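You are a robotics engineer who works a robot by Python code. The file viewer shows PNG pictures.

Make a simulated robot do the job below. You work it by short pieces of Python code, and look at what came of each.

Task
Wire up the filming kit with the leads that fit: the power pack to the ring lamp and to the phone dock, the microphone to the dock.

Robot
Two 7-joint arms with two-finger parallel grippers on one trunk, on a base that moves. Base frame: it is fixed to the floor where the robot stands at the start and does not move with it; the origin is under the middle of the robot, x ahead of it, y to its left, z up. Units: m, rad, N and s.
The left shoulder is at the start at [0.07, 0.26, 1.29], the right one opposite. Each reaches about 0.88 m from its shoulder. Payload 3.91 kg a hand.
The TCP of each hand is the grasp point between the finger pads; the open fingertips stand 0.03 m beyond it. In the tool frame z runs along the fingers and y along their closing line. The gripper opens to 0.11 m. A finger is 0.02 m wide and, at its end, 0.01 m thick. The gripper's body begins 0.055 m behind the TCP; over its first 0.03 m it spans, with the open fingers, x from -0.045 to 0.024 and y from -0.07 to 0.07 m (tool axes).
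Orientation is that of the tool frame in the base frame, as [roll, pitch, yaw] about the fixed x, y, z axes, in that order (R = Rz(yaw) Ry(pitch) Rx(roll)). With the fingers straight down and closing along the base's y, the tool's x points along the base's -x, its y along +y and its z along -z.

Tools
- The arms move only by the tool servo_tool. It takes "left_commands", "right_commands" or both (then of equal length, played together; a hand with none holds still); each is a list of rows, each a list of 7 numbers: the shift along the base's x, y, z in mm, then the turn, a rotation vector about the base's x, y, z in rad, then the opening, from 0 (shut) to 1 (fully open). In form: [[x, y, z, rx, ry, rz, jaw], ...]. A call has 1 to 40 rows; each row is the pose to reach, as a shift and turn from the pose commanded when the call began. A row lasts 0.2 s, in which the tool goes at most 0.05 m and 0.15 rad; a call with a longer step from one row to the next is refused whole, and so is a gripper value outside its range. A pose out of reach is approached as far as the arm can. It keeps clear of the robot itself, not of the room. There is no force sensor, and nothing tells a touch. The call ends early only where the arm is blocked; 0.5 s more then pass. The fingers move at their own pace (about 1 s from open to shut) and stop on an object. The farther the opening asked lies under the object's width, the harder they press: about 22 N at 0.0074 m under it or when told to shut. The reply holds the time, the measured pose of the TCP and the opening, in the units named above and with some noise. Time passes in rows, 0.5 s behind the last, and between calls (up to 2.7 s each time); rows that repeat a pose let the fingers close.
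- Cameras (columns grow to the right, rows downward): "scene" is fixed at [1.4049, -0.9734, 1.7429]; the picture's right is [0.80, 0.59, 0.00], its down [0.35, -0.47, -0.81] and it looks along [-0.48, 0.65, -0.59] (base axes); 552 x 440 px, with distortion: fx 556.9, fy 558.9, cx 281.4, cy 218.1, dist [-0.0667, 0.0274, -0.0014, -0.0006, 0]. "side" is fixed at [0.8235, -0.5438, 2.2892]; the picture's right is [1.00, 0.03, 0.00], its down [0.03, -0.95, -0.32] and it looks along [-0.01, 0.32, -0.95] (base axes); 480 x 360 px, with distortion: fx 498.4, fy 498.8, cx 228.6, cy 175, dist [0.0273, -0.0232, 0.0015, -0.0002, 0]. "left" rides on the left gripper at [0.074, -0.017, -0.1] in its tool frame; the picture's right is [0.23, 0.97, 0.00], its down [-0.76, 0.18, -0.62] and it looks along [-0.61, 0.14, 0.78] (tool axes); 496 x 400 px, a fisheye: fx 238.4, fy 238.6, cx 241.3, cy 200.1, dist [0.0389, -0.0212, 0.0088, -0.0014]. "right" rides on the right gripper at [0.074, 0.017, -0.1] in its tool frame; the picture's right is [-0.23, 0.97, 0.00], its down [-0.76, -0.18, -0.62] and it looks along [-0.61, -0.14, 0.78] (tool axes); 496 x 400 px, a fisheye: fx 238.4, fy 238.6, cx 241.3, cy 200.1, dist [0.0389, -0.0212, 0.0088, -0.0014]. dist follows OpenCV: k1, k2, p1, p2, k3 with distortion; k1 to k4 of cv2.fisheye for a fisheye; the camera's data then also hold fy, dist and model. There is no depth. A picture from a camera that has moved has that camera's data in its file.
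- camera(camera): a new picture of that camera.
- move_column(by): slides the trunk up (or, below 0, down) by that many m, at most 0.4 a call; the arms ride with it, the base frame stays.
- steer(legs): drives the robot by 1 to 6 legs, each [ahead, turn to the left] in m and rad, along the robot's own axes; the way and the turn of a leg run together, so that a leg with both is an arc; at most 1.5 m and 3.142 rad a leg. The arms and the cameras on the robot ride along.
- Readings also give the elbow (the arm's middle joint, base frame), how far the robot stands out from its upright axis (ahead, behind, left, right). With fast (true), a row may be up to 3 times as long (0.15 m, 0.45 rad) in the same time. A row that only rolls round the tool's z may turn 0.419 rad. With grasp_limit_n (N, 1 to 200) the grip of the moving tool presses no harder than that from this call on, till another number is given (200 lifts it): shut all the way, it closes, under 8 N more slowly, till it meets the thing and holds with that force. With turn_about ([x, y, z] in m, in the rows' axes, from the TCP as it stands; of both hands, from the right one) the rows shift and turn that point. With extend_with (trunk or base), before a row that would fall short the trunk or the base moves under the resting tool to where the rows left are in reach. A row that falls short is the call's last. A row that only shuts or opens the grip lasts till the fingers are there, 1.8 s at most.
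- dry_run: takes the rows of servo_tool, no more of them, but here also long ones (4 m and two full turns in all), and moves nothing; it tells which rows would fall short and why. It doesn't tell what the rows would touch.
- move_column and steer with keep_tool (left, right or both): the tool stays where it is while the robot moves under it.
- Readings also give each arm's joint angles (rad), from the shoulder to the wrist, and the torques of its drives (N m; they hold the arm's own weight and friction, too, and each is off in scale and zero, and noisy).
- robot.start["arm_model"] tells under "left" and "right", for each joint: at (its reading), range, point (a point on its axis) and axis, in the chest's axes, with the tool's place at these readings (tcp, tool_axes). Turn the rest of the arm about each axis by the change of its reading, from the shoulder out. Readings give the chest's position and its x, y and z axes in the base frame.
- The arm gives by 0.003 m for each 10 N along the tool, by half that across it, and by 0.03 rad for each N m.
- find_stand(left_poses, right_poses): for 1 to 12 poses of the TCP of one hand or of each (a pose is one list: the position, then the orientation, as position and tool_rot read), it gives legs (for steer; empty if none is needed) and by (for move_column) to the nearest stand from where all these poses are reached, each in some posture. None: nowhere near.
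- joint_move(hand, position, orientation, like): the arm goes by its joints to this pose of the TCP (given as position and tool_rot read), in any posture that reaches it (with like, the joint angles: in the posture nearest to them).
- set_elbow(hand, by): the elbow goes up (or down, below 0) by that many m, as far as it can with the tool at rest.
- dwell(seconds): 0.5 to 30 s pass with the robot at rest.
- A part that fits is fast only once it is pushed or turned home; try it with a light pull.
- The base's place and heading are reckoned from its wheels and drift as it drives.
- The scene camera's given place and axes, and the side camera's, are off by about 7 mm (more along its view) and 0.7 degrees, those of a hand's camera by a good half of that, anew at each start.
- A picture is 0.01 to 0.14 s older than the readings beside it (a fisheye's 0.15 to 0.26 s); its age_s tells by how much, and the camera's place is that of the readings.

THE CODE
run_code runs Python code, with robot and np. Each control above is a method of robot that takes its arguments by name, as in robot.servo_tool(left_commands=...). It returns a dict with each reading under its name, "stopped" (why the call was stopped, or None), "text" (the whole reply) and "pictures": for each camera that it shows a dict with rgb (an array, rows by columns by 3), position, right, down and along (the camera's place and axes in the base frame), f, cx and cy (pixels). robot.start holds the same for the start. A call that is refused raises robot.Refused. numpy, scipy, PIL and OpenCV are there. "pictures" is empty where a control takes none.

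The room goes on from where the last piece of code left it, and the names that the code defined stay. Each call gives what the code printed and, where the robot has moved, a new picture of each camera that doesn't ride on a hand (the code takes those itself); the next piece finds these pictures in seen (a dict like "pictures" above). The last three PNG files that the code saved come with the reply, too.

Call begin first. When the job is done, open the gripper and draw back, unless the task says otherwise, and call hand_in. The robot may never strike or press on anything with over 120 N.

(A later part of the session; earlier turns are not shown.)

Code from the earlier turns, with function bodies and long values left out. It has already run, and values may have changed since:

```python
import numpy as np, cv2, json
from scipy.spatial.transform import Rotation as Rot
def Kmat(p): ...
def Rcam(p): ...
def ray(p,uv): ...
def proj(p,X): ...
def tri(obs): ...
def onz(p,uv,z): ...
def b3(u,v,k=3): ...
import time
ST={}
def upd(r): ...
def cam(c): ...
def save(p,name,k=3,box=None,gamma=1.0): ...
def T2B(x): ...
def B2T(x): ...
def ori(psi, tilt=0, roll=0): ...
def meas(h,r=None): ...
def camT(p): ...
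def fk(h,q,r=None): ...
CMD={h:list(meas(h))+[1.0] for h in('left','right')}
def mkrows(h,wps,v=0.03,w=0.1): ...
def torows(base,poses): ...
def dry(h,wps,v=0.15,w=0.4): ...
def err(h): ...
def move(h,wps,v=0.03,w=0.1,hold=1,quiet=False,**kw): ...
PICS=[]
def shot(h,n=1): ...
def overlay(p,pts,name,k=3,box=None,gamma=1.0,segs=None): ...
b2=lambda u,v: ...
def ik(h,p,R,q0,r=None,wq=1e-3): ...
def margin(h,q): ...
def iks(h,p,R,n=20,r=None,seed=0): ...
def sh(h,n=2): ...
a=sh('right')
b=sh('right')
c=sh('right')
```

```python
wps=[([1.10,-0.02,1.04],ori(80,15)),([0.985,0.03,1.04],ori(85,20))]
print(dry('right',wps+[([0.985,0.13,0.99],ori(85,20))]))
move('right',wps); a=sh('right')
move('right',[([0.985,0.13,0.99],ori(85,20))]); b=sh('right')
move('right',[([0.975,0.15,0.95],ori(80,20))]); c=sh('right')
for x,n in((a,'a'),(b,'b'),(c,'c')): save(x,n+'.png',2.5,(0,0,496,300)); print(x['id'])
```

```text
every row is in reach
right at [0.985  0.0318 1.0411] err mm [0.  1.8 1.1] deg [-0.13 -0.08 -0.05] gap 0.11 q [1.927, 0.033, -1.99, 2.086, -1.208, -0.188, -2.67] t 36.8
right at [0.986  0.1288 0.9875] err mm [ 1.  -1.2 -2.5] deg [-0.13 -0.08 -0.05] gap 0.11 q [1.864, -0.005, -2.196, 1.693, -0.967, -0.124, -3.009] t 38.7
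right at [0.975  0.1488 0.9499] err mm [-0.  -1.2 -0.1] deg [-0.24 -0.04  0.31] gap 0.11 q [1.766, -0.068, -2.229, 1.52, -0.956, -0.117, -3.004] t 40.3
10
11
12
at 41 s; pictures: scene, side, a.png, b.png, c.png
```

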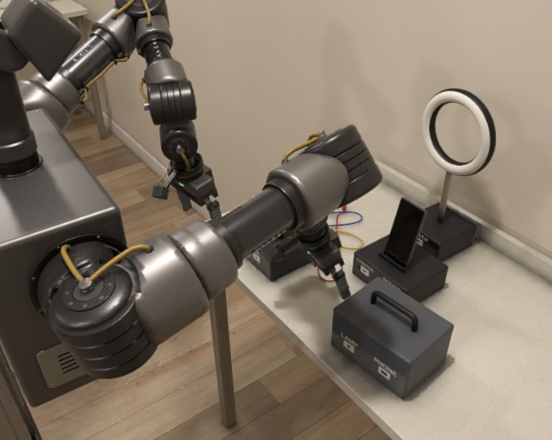

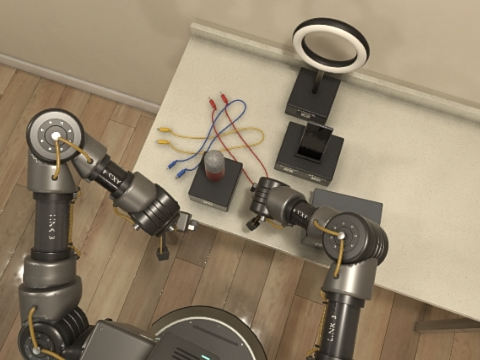

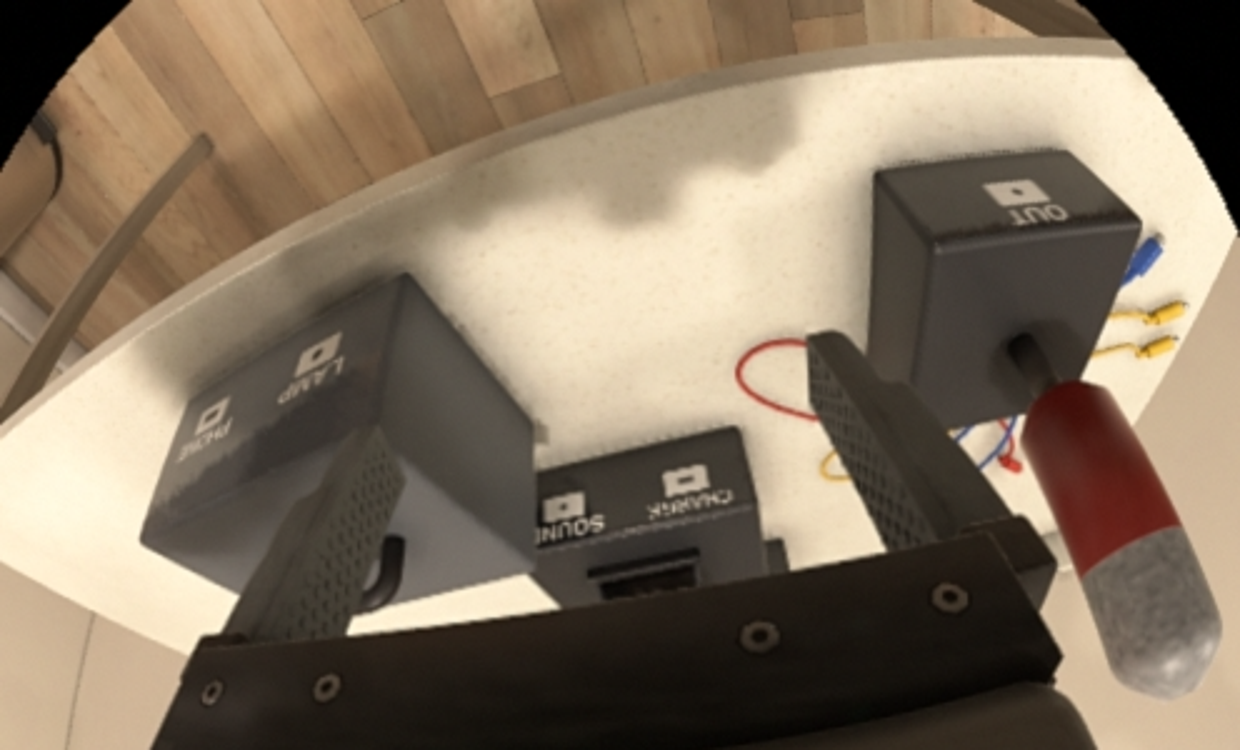

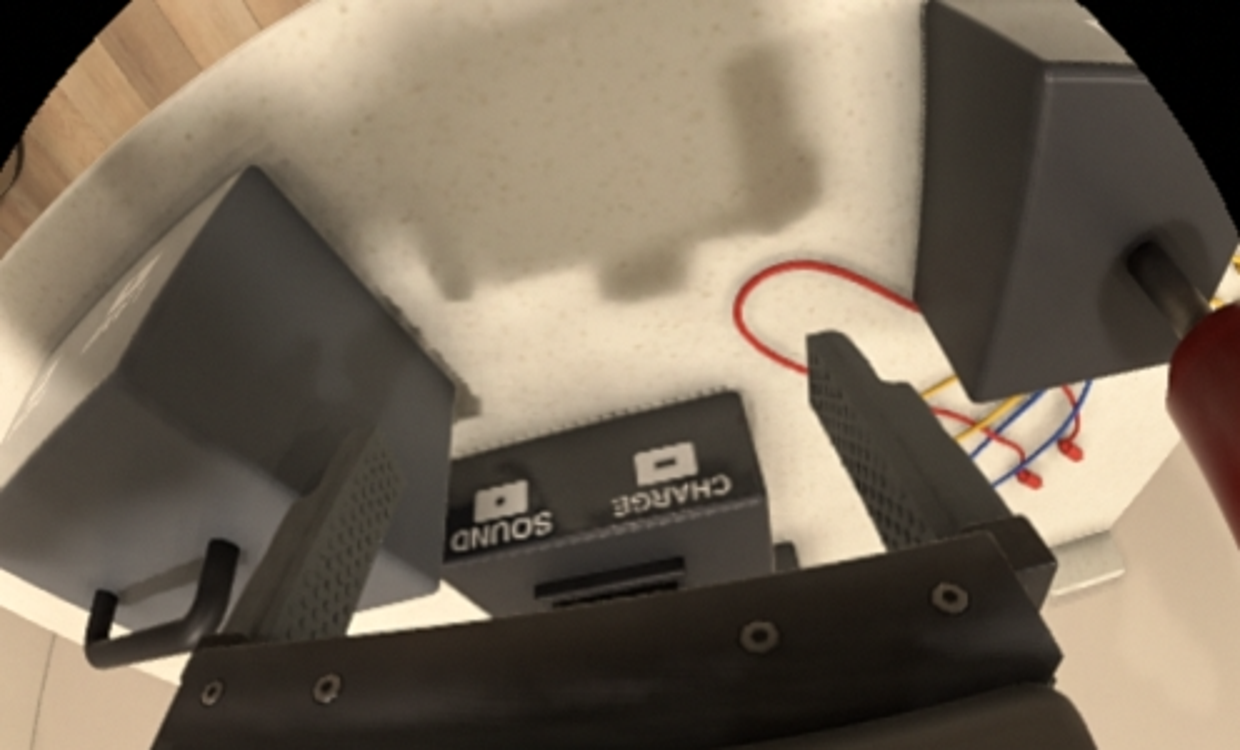

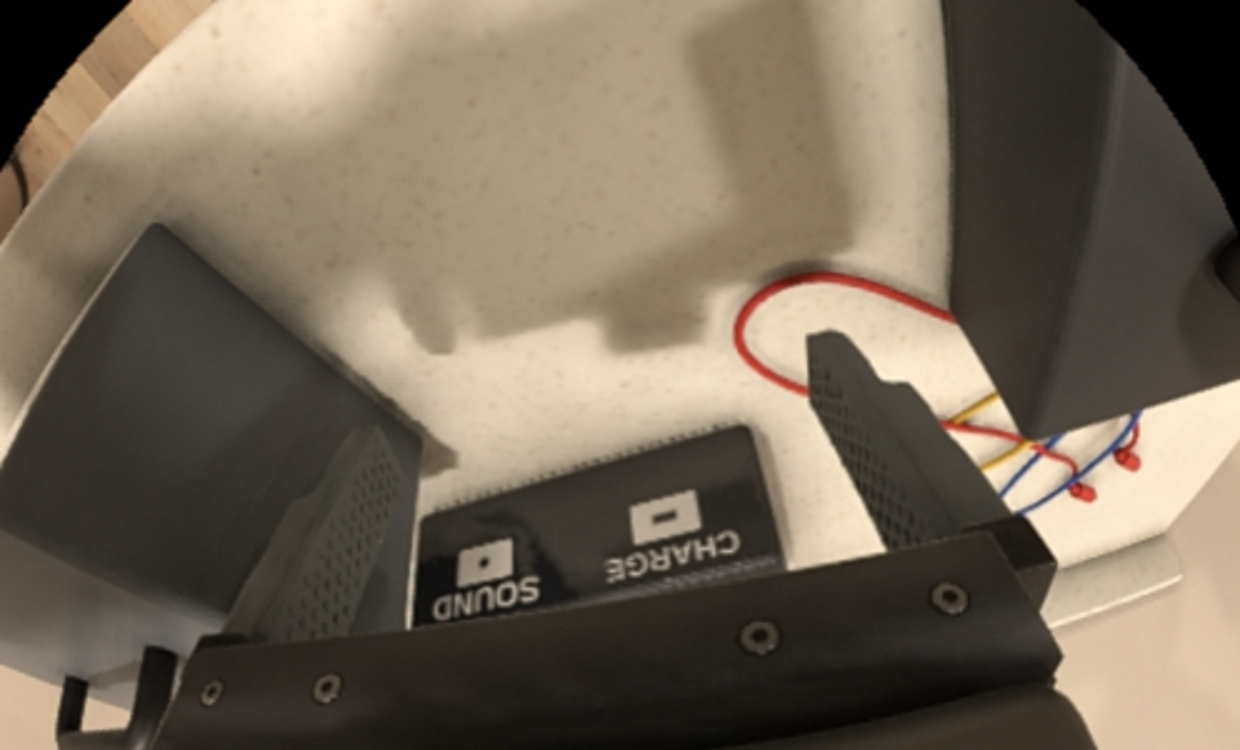

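```python
wps=[([0.96,0.16,1.08],ori(70,15)),([0.94,0.25,1.13],ori(65,10))]
print(dry('right',wps+[([0.91,0.30,1.10],ori(45,10))]))
move('right',wps[:1]); a=sh('right')
move('right',wps[1:]); b=sh('right')
for x,n in((a,'a'),(b,'b')): save(x,n+'.png',2.5,(0,0,496,300)); print(x['id'])
```

```text
right hand would fall short: row 2, 3 (row 2: joint 2, 3, 7 at its end (1 is at the shoulder); short by 0.007 m and 0.017 rad; no clear posture reaches the last pose from here; it does with the base 0.1 m ahead and 0.0 to the left and the trunk moved by 0.15; it does with the tool turned by [0.454, 0.244, 0.087] rad about the base axes; with extend_with the robot looks for a place from which the rows are in reach)
right at [0.9611 0.1601 1.0797] err mm [ 1.1  0.1 -0.3] deg [-0.07  0.12  0.23] gap 0.11 q [1.976, -0.087, -2.089, 1.419, -1.14, 0.227, -2.927] t 42.1
right at [0.9394 0.2445 1.1266] err mm [-0.6 -5.5 -3.4] deg [0.24 0.18 0.15] gap 0.11 q [1.984, -0.375, -2.552, 0.768, -0.918, 0.871, -3.03] t 44.1
13
14
at 45 s; pictures: scene, side, a.png, b.png
```

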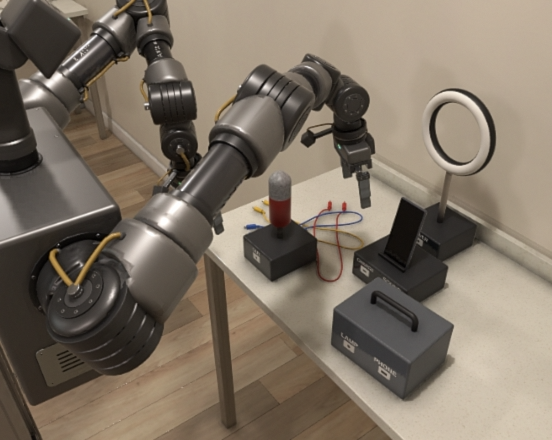

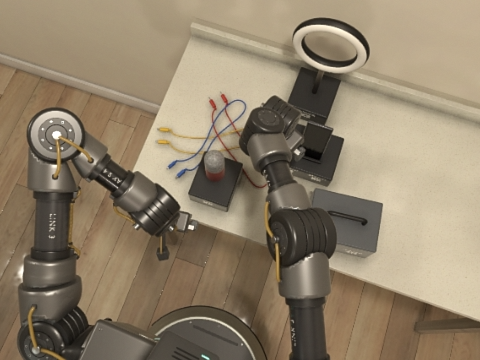

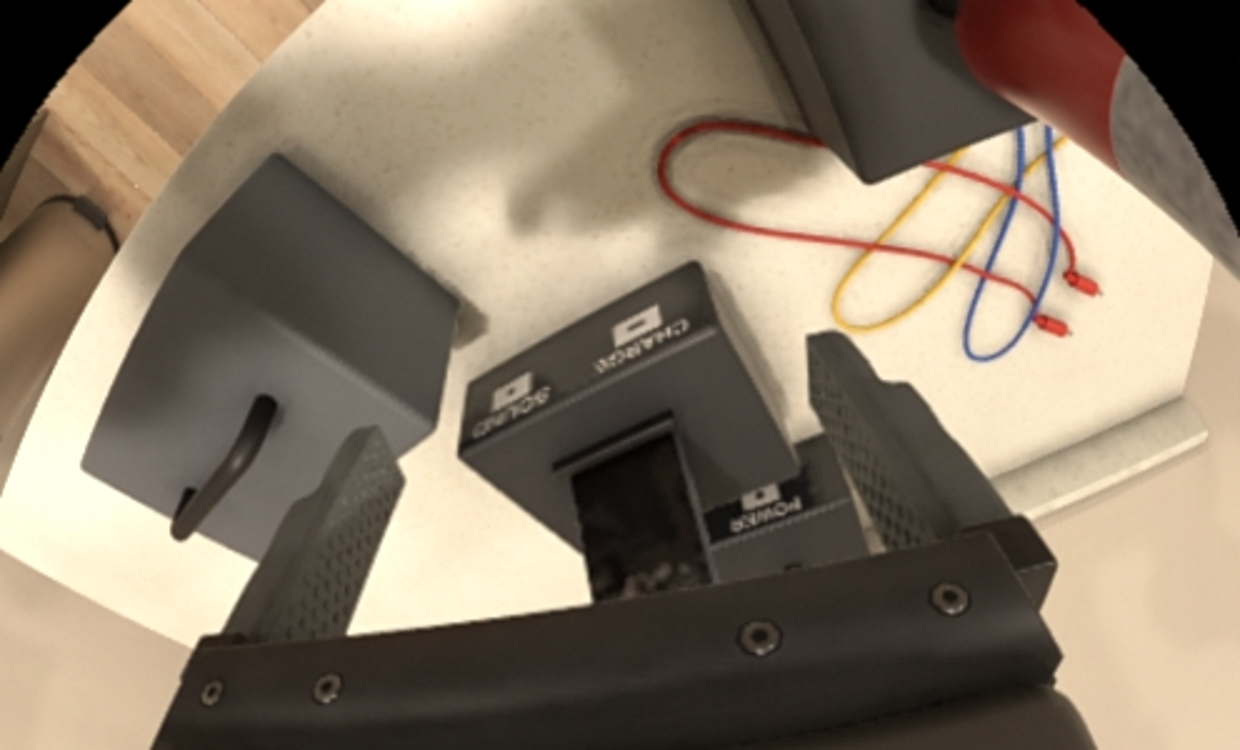

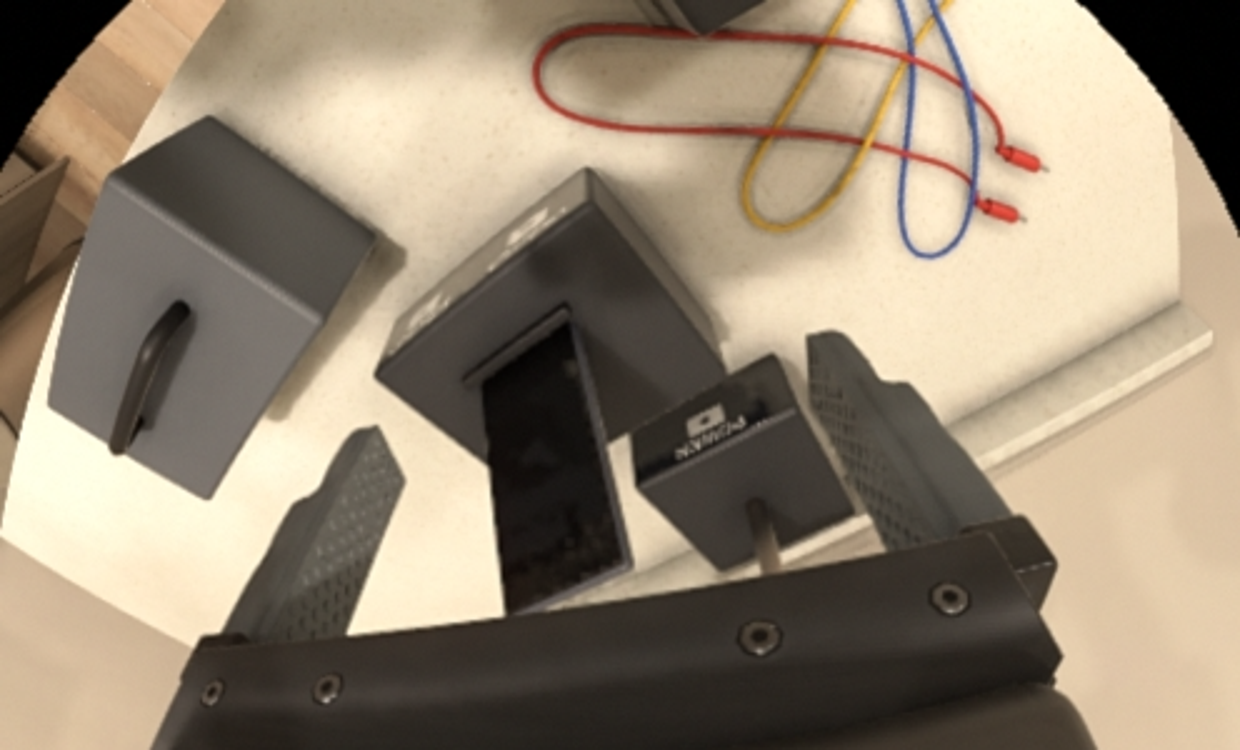

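```python
move('right',[([1.0,0.15,1.15],ori(50,5))]); sh('right')
move('right',[([1.08,0.12,1.15],ori(20,0))]); sh('right')
move('right',[([1.17,0.12,1.15],ori(-20,0))]); sh('right')
move('right',[([1.20,0.0,1.13],ori(45,0))]); sh('right')
wps=[([0.66,-0.02,1.17],ori(130,0)),([0.62,0.12,1.15],ori(180,0)),([0.60,0.18,1.02],ori(180,0))]
print(dry('left',wps))
```

```text
right at [1.0014 0.1446 1.1484] err mm [ 1.4 -5.4 -1.6] deg [ 0.57  0.16 -0.04] gap 0.11 q [2.149, -0.014, -2.182, 1.442, -1.075, 0.564, -2.642] t 46.2
right at [1.0796 0.1146 1.1478] err mm [-0.4 -5.4 -2.2] deg [ 0.2  -0.11  0.07] gap 0.11 q [2.143, 0.236, -2.124, 1.63, -1.134, 0.525, -2.194] t 48.5
right at [1.1708 0.1166 1.1466] err mm [ 0.8 -3.4 -3.4] deg [-0.14 -0.13  0.01] gap 0.11 q [2.124, 0.428, -2.114, 1.637, -1.248, 0.478, -1.702] t 51.0
right at [ 1.202  -0.0048  1.1285] err mm [ 2.  -4.8 -1.5] deg [0.59 0.03 0.22] gap 0.11 q [2.257, 0.653, -2.171, 2.19, -1.143, 0.339, -2.539] t 54.3
every row is in reach
at 55 s; pictures: scene, side
```

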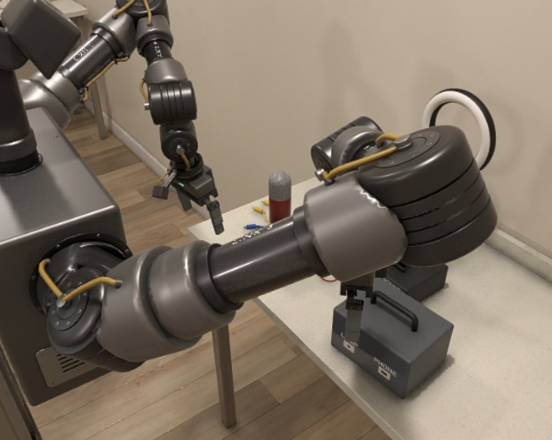

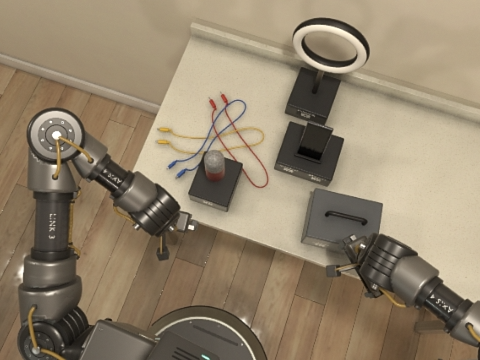

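```python
def sync(h): CMD[h]=list(meas(h))+[CMD[h][2]]
def settle(h,p=None,R=None,tol=0.3,tola=0.12,n=4,quiet=False,**kw):
    p=CMD[h][0].copy() if p is None else np.array(p,float); R=CMD[h][1].copy() if R is None else R
    for i in range(n):
        pm,Rm=meas(h); e=np.linalg.norm(pm-p)*1000; ea=np.degrees(np.linalg.norm(Rot.from_matrix(Rm@R.T).as_rotvec()))
        if e<tol and ea<tola: break
        sync(h)
        if not move(h,[(p,R)],hold=1,quiet=True,**kw): return False
    CMD[h][0]=p; CMD[h][1]=R
    if not quiet:
        e=err(h); print(h,'settled',i,meas(h)[0],'err mm',e[0].round(2),'deg',e[1].round(2),'gap',ST[h+'_finger_gap'],'q',ST[h+'_joint angles'],'t',ST['time_s'])
    return True
sync('right')
move('left',wps[:1]); sh('left')
move('left',wps[1:2]); a=sh('left')
move('left',wps[2:]); b=sh('left')
move('left',[([0.61,0.15,0.95],ori(200,0))]); settle('left'); c=sh('left')
for x,n in((a,'a'),(b,'b'),(c,'c')): save(x,n+'.png',2.5,(0,0,496,300)); print(x['id'])
```

```text
left at [ 0.6593 -0.0191  1.1723] err mm [-0.7  0.9  2.3] deg [-0.03 -0.14  0.08] gap 0.1099 q [2.365, 0.714, -2.058, 2.342, -1.21, 0.463, -2.388] t 56.9
left at [0.6195 0.1205 1.1501] err mm [-0.5  0.5  0.1] deg [ 0.15 -0.   -0.13] gap 0.1099 q [2.21, 0.628, -2.194, 1.759, -1.264, 0.454, -2.044] t 59.8
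left at [0.5989 0.1787 1.0205] err mm [-1.1 -1.3  0.5] deg [ 0.15  0.11 -0.13] gap 0.1099 q [1.888, 0.581, -2.222, 1.466, -1.126, 0.309, -2.218] t 62.0
left at [0.6113 0.1501 0.9497] err mm [ 1.3  0.1 -0.3] deg [-0.14  0.13  0.03] gap 0.1099 q [1.735, 0.616, -2.155, 1.555, -1.087, 0.14, -1.799] t 63.7
left settled 3 [0.6096 0.1482 0.9504] err mm [-0.44 -1.76  0.4 ] deg [-0.05  0.23 -0.08] gap 0.1099 q [1.733, 0.621, -2.154, 1.559, -1.087, 0.138, -1.803] t 65.9
20
21
22
at 66 s; pictures: scene, side, a.png, b.png, c.png
```

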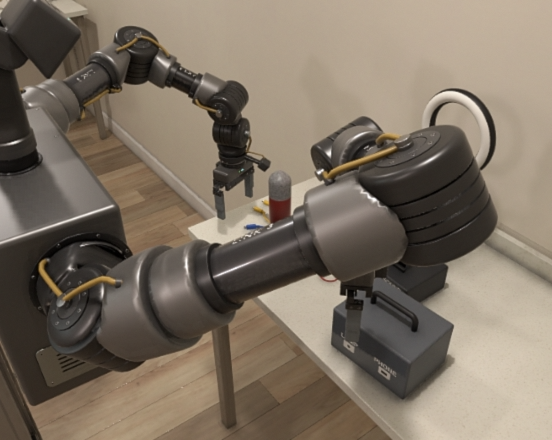

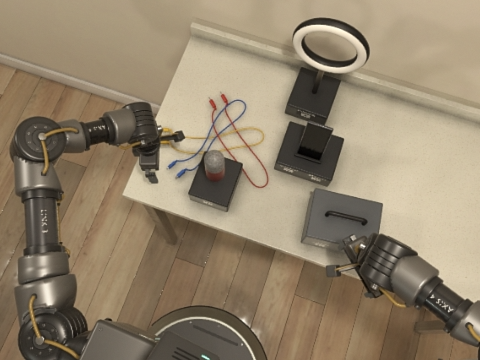

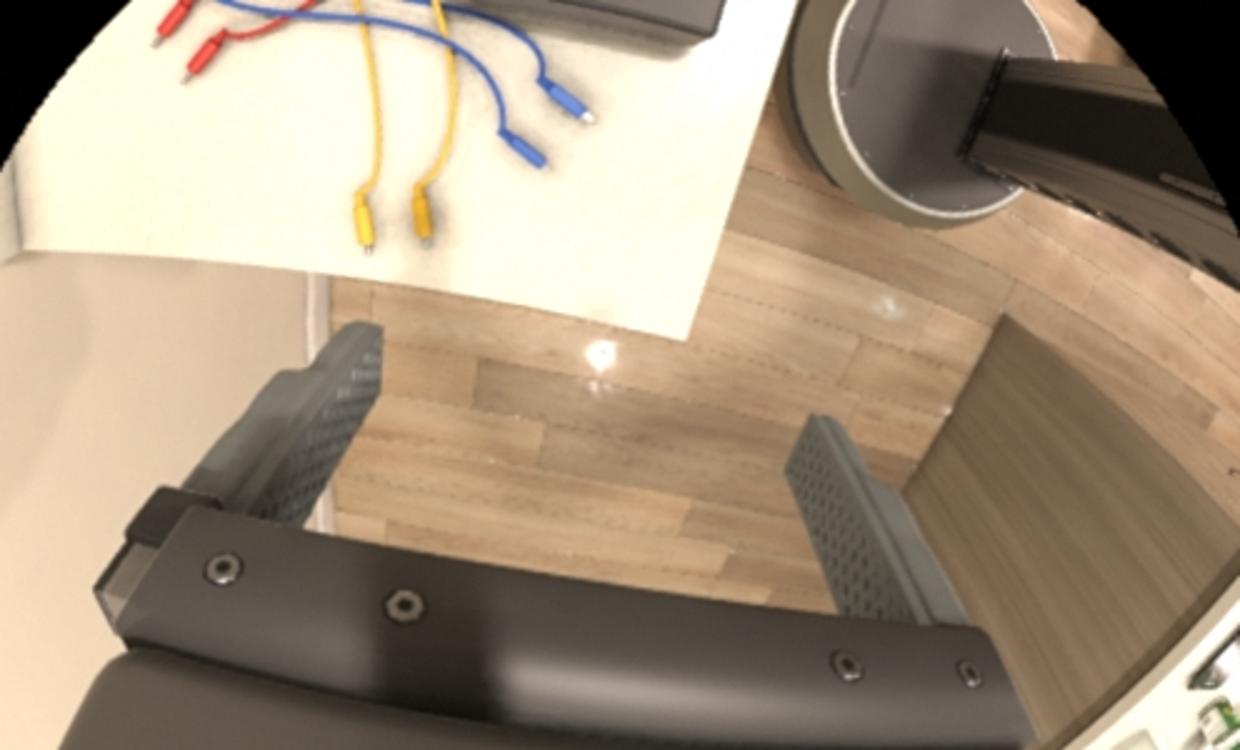

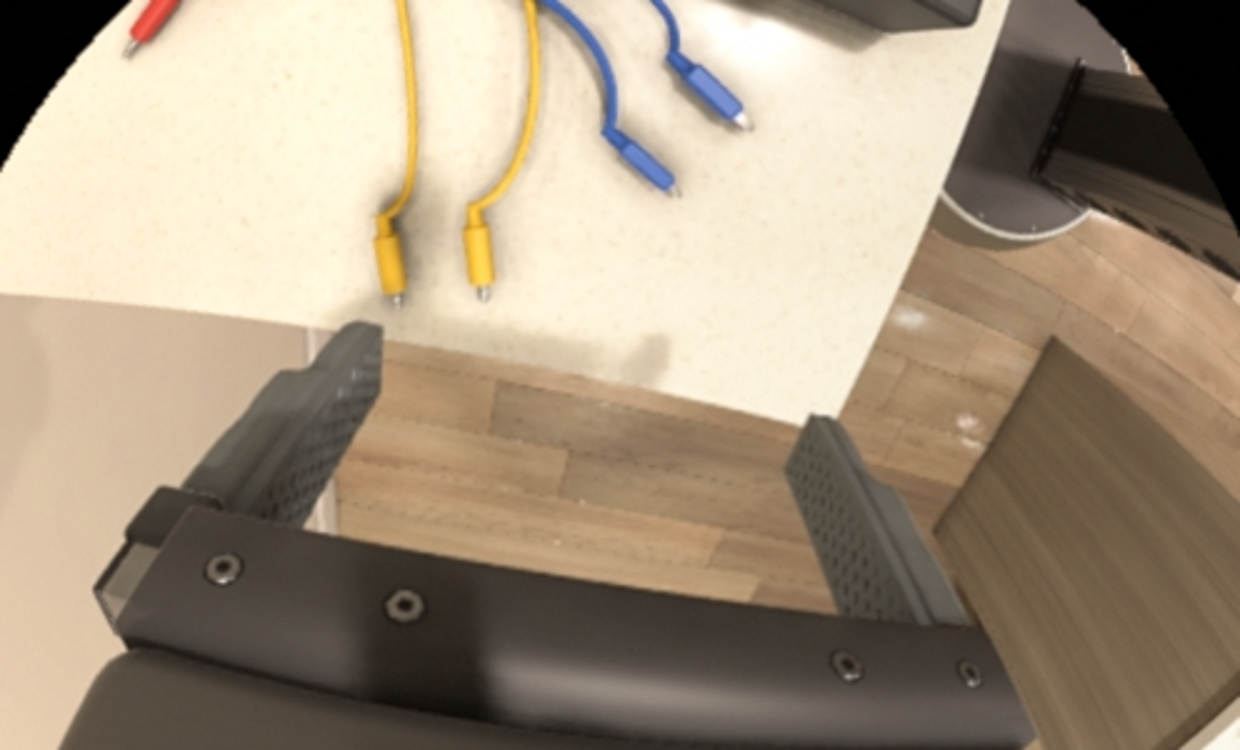

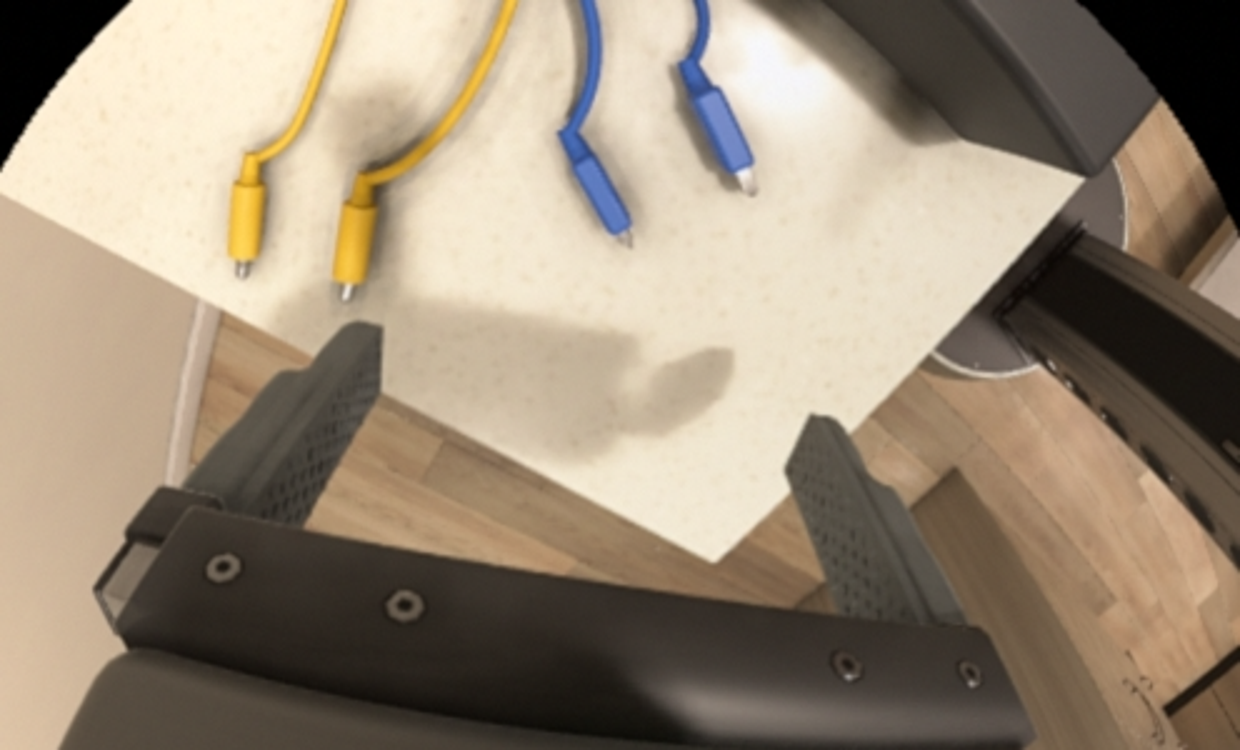

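```python
sync('left')
save(c,'a.png',8,(200,10,330,110))
wps=[([0.60,0.17,0.97],ori(280,0)),([0.58,0.19,0.92],ori(320,25))]
print(dry('left',wps))
move('left',wps[:1]); b=sh('left')
move('left',wps[1:]); c=sh('left')
for x,n in((b,'b'),(c,'c')): save(x,n+'.png',2.5,(0,0,496,300)); print(x['id'])
```

```text
every row is in reach
left at [0.6006 0.1706 0.9707] err mm [0.6 0.6 0.7] deg [0.17 0.36 0.25] gap 0.1099 q [1.693, 0.637, -1.991, 1.445, -1.239, 0.134, -0.524] t 69.8
left at [0.5812 0.1902 0.9189] err mm [ 1.2  0.2 -1.1] deg [-0.25  0.16 -0.18] gap 0.1099 q [1.517, 0.394, -2.271, 0.63, -1.237, 0.942, -0.37] t 72.5
23
24
at 73 s; pictures: scene, side, a.png, b.png, c.png
```

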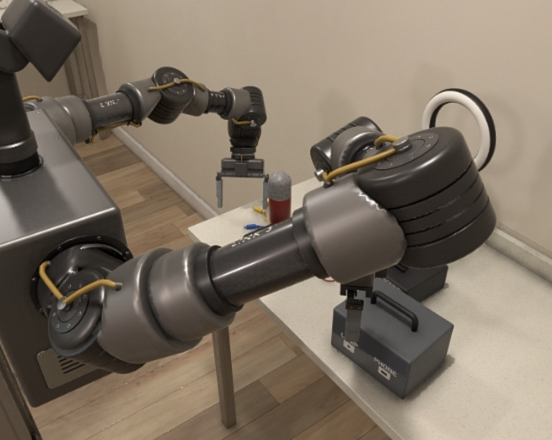

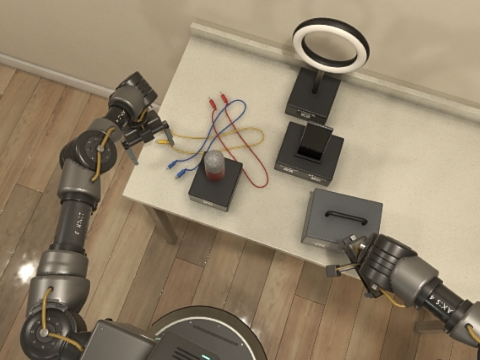

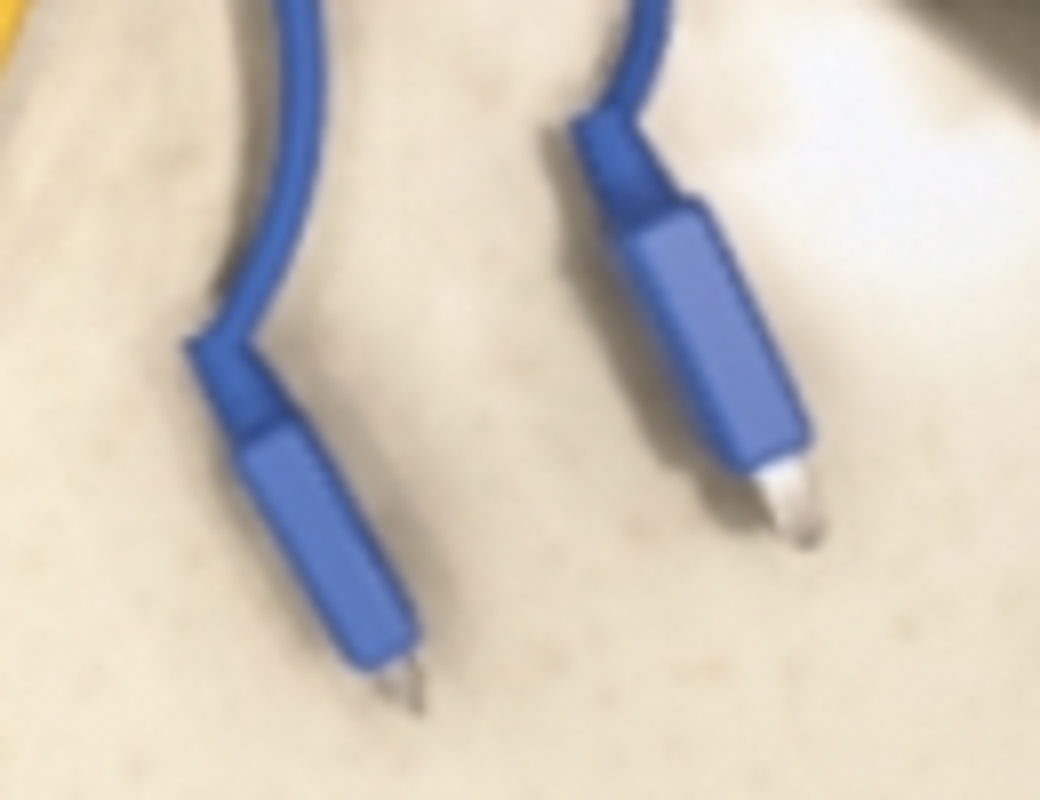

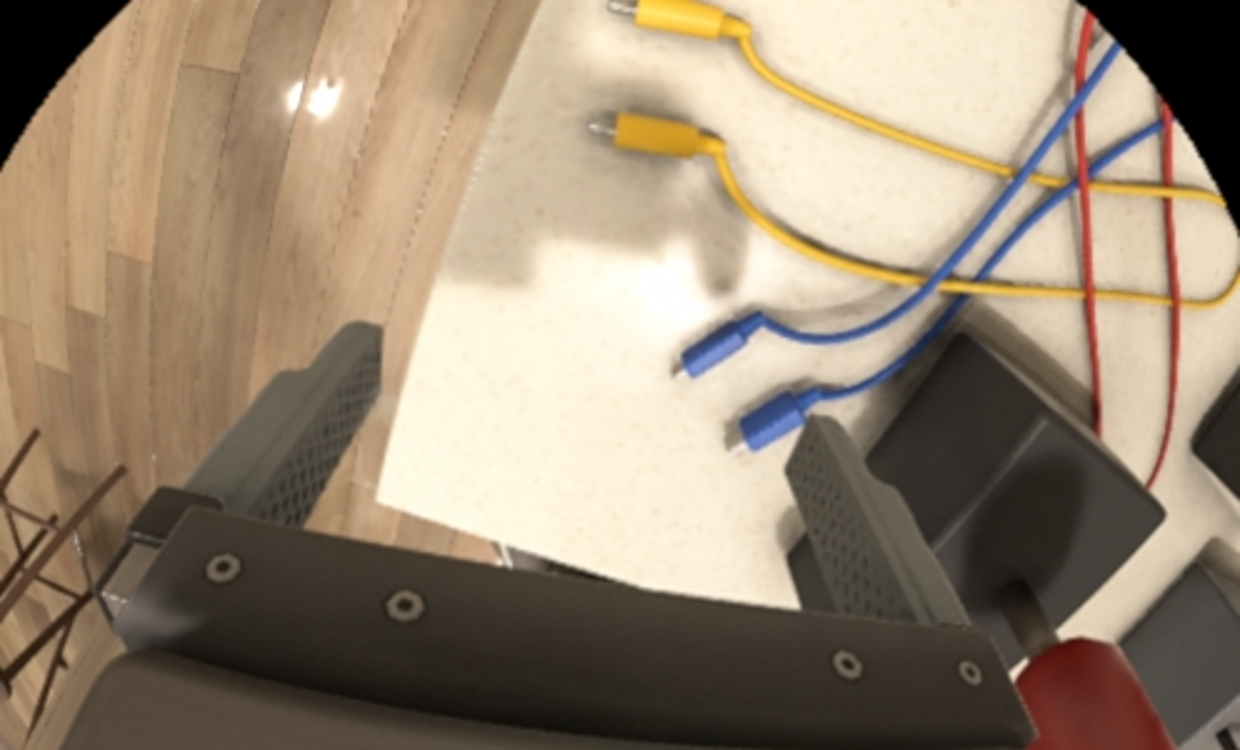

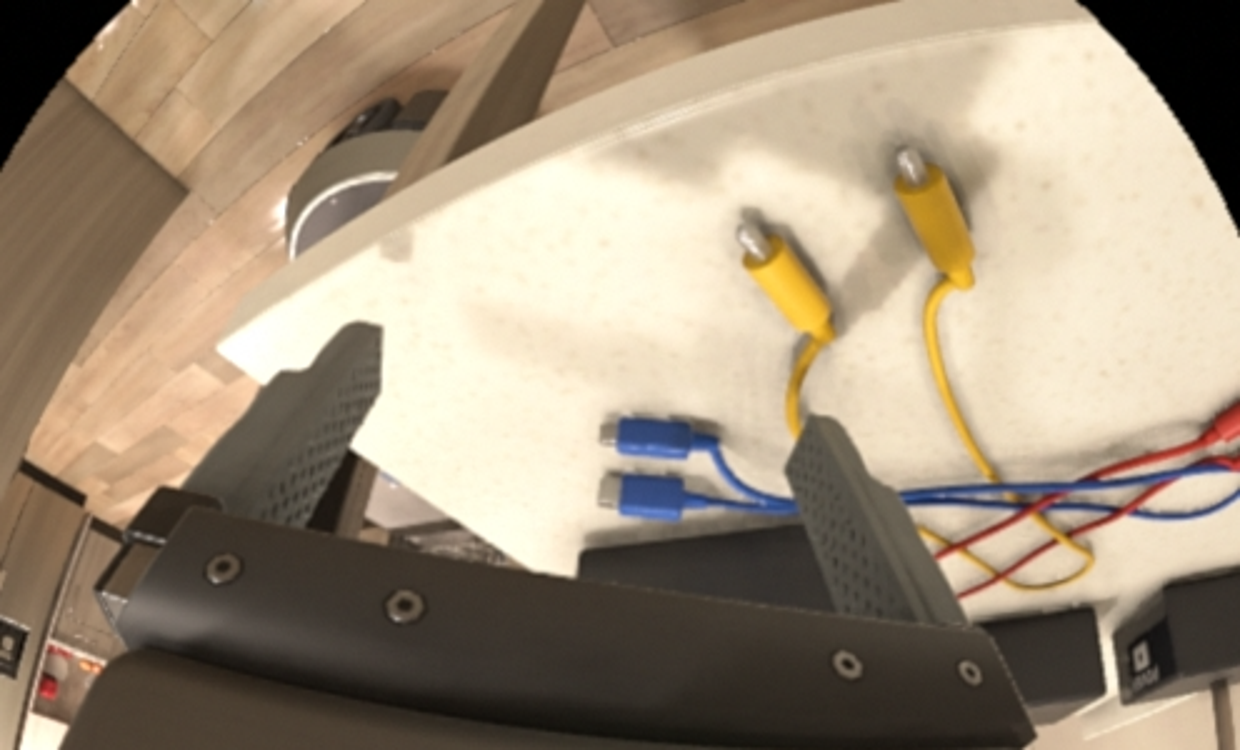

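```python
sync('left')
wps=[([0.60,0.19,1.02],ori(270,0)),([0.64,0.24,1.02],ori(180,0)),([0.69,0.28,1.0],ori(135,10))]
print(dry('left',wps))
print(dry('left',wps+[([0.72,0.30,0.96],ori(120,20))]))
print(dry('left',wps[:1]+[([0.66,0.27,1.0],ori(360,0))]))
print(dry('left',wps[:1]+[([0.66,0.27,1.0],ori(360,0)),([0.72,0.3,0.97],ori(400,5))]))
```

```text
left hand would fall short: row 10 (row 10: joint 3 at its end (1 is at the shoulder); short by 0.02 m and 5.428 rad; another posture of the arm reaches the last pose; with extend_with the robot looks for a place from which the rows are in reach)
left hand would fall short: row 10 (row 10: joint 3 at its end (1 is at the shoulder); short by 0.02 m and 5.428 rad; another posture of the arm reaches the last pose; with extend_with the robot looks for a place from which the rows are in reach)
every row is in reach
every row is in reach
at 73 s; pictures: scene, side
```

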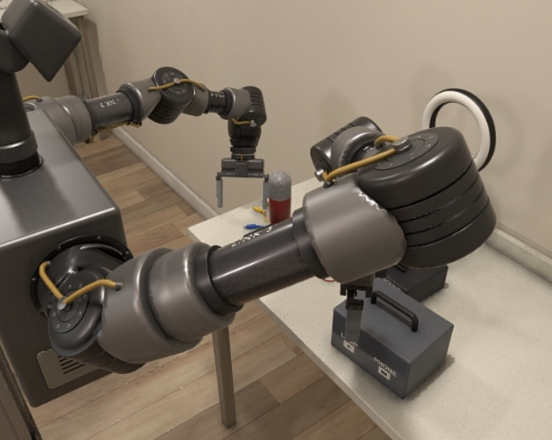

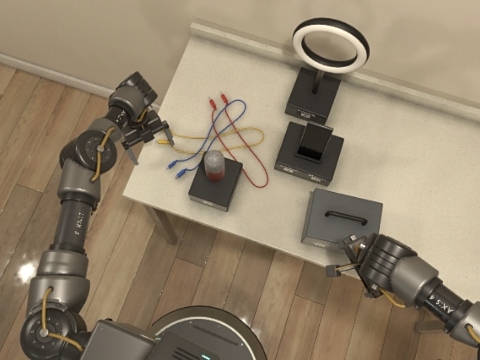

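```python
move('left',[([0.62,0.22,1.02],ori(330,5)),([0.68,0.28,1.0],ori(360,0))]); a=sh('left')
move('left',[([0.72,0.30,0.96],ori(360,0))]); b=sh('left')
move('left',[([0.71,0.30,0.97],ori(410,10))]); c=sh('left')
for x,n in((a,'a'),(b,'b'),(c,'c')): save(x,n+'.png',3,(0,0,496,280)); print(x['id'])
```

```text
left at [0.6791 0.2794 1.0007] err mm [-0.9 -0.6  0.7] deg [0.21 0.12 0.29] gap 0.1099 q [1.663, 0.131, -2.208, 0.586, -1.272, 0.562, 0.576] t 75.7
left at [0.7141 0.2967 0.9681] err mm [-5.9 -3.3  8.1] deg [ 0.44 -0.29  0.23] gap 0.1099 q [1.578, -0.03, -2.543, 0.414, -1.033, 0.86, 0.757] t 77.8
left at [0.7045 0.2945 0.9762] err mm [-5.5 -5.5  6.2] deg [0.43 0.2  0.4 ] gap 0.1099 q [1.548, 0.26, -1.768, 0.703, -1.243, 0.162, 1.421] t 80.4
25
26
27
at 81 s; pictures: scene, side, a.png, b.png, c.png
```

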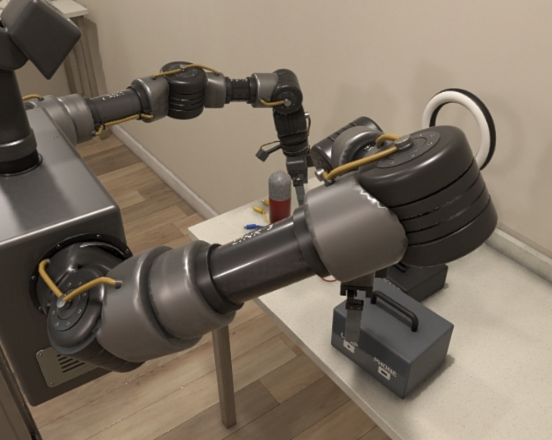

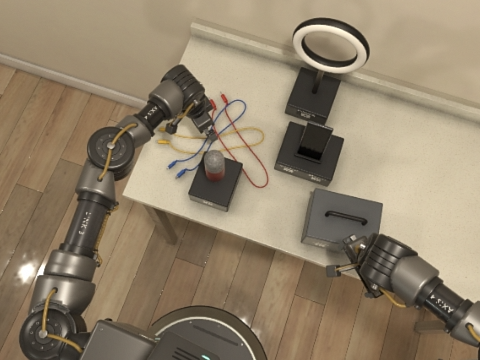

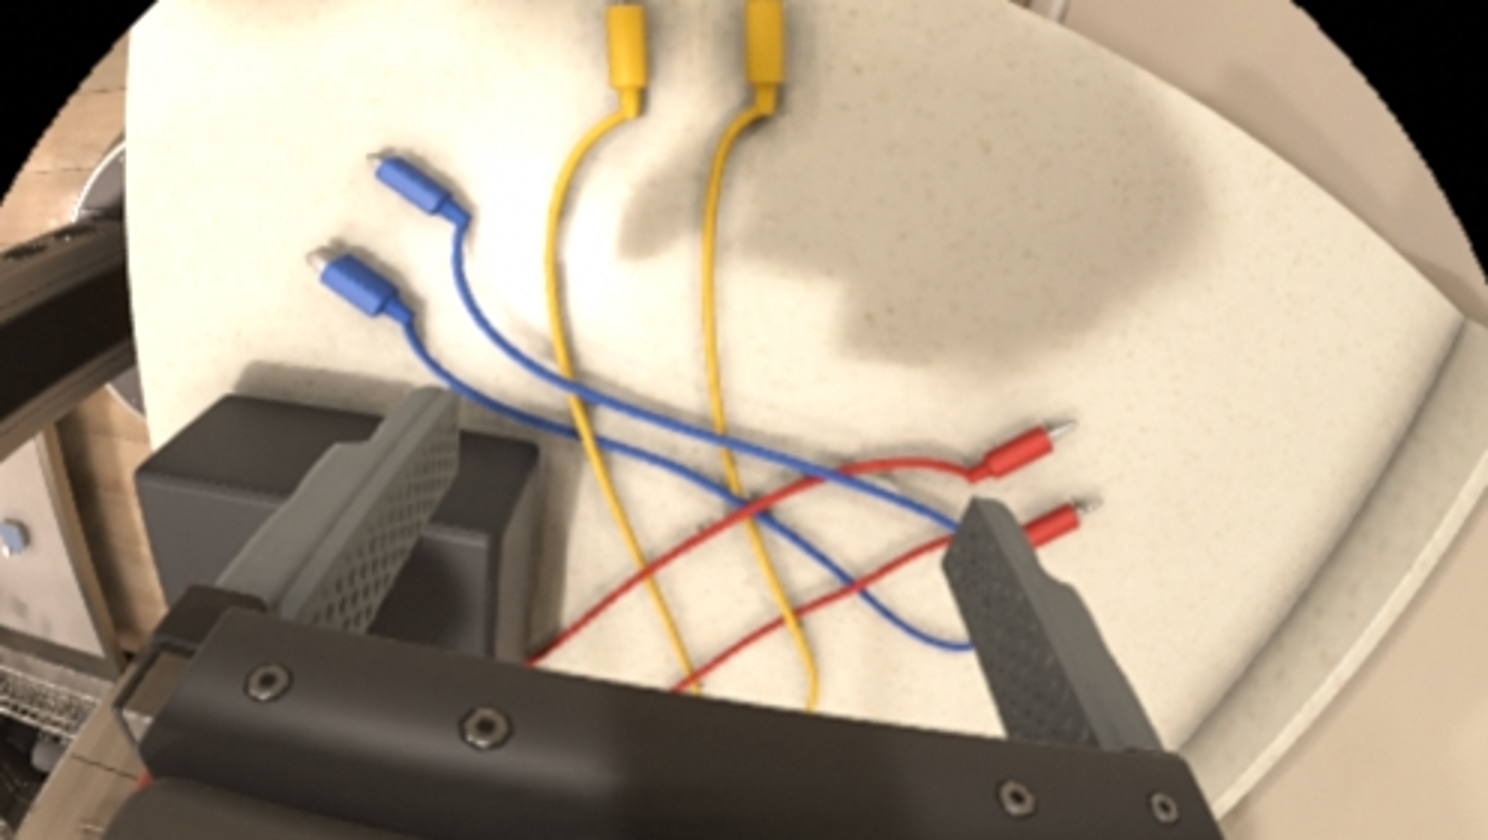

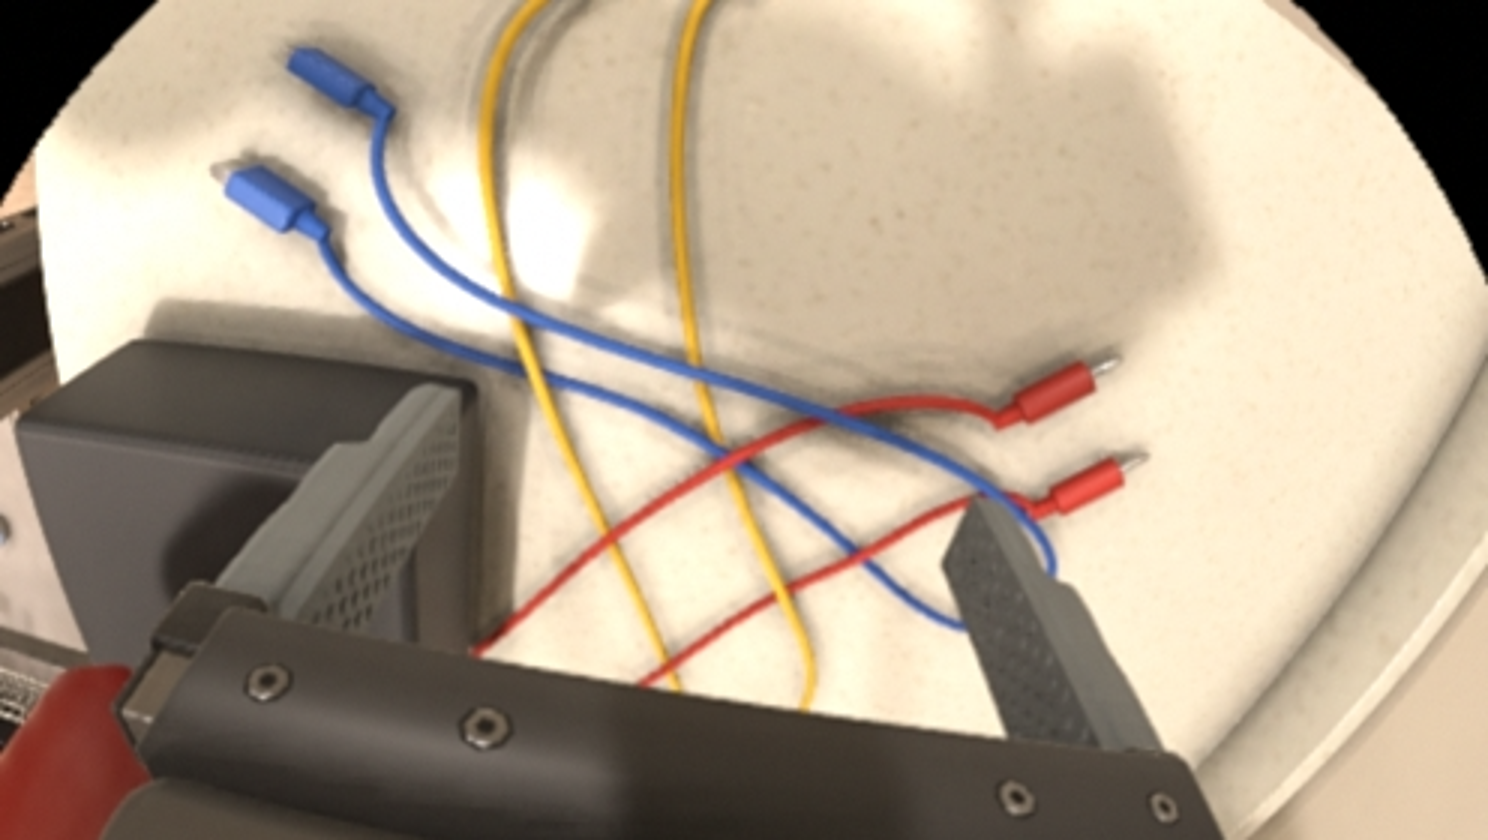

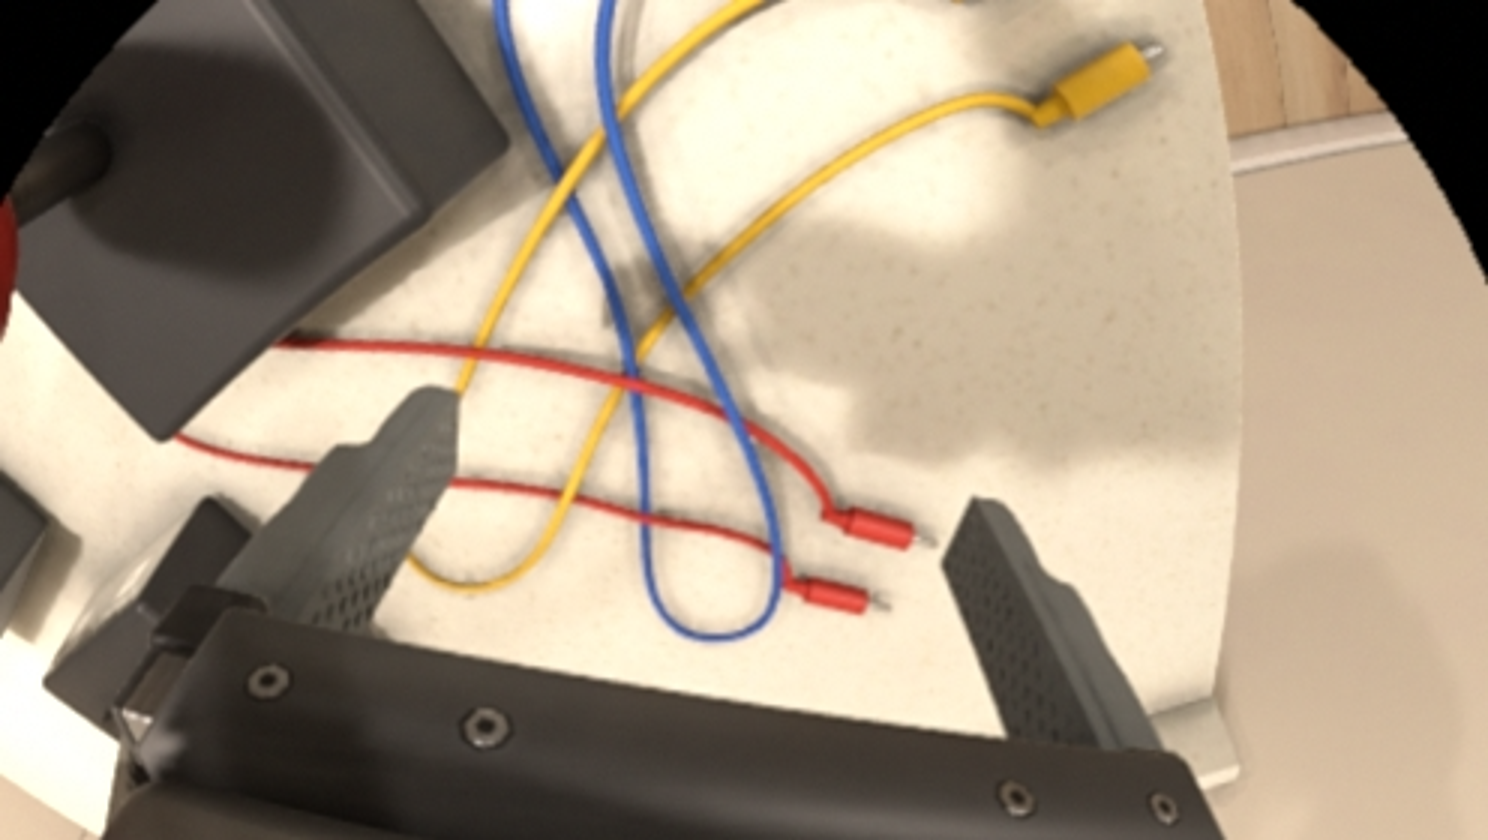

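```python
sync('left')
import itertools, pickle
def gmask(h):
    m=np.zeros((400,496),np.uint8); cv2.circle(m,(241,200),262,255,-1)
    if h=='right':
        poly=np.array([(60,400),(30,330),(55,290),(75,245),(110,190),(142,162),(158,162),(170,192),(148,243),(345,212),(315,165),(315,125),(340,125),(370,150),(400,198),(420,200),(432,225),(432,270),(465,340),(470,400)])
    else:
        poly=np.array([(0,400),(3,320),(30,260),(32,230),(50,192),(68,188),(105,143),(135,123),(160,123),(160,160),(128,205),(325,235),(308,190),(320,160),(342,160),(368,195),(392,245),(405,250),(420,295),(445,360),(445,400)])
    cv2.fillPoly(m,[poly],0); return m
GM={h:gmask(h) for h in('left','right')}
sift=cv2.SIFT_create(contrastThreshold=0.012,edgeThreshold=8,enable_precise_upscale=True)
def feats(p):
    if 'kp' not in p:
        g=cv2.cvtColor(p['rgb'],cv2.COLOR_RGB2GRAY)
        k,d=sift.detectAndCompute(g,GM[p['hand']]); p['kp']=np.array([x.pt for x in k]); d=np.sqrt(d/d.sum(1,keepdims=True)); p['des']=d; p['sz']=np.array([x.size for x in k])
    return p['kp'],p['des']
def match(p,q,tolrad=0.02,ratio=0.8):
    k1,d1=feats(p);k2,d2=feats(q); r1=ray(p,k1);r2=ray(q,k2); b=q['position']-p['position']
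    if np.linalg.norm(b)<0.015: return []
    n=np.cross(b,r1); n/=np.linalg.norm(n,axis=1)[:,None]
    E=np.abs(n@r2.T); D=np.sqrt(np.maximum(2-2*d1@d2.T,0))
    D2=np.where(E<tolrad*2,D,9); o=np.argsort(D2,1)[:,:2]; out=[]
    for i,(j,j2) in enumerate(o):
        if D2[i,j]<0.42 and D2[i,j]<ratio*D2[i,j2] and E[i,j]<tolrad and np.argmin(D2[:,j])==i: out.append((i,j))
    return out
def tracks(pics,**kw):
    par={}
    def fnd(x):
        while par.setdefault(x,x)!=x: x=par[x]
        return x
    for p,q in itertools.combinations(pics,2):
        for i,j in match(p,q,**kw): par[fnd((p['id'],i))]=fnd((q['id'],j))
    G={}
    for x in list(par): G.setdefault(fnd(x),[]).append(x)
    T=[]
    for g in G.values():
        ids=[x[0] for x in g]
        if len(set(ids))!=len(ids) or len(ids)<3: continue
        obs=[(PICS[i],PICS[i]['kp'][j]) for i,j in g]
        X,e=tri(obs)
        if max(e)<5 and X[2]>-0.1 and X[2]<1.4 and all((X-p['position'])@p['along']>0.02 for p,_ in obs): T.append((X,[(p['id'],uv) for p,uv in obs]))
    return T
t=time.time(); TR=tracks(PICS[:]); print(len(TR),sum(len(x[1]) for x in TR),time.time()-t)
Z=np.array([x[0][2] for x in TR]); print(np.histogram(Z,bins=[-.1,-.03,.03,.5,.8,.84,.85,.86,.87,.88,.9,1,1.4]))
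print([sum(1 for x in TR for o in x[1] if o[0]==i) for i in range(len(PICS))])
```

```text
469 1809 6.370844841003418
(array([ 63, 210,  62,   5,   0,   9,  33,  23,   9,   9,  46,   0]), array([-0.1 , -0.03,  0.03,  0.5 ,  0.8 ,  0.84,  0.85,  0.86,  0.87,  0.88,  0.9 ,  1.  ,  1.4 ]))
[85, 141, 148, 100, 130, 142, 135, 88, 85, 68, 45, 24, 18, 56, 34, 64, 27, 26, 43, 50, 63, 60, 39, 44, 22, 29, 24, 19]
at 81 s; pictures: none, as the robot has not moved
```

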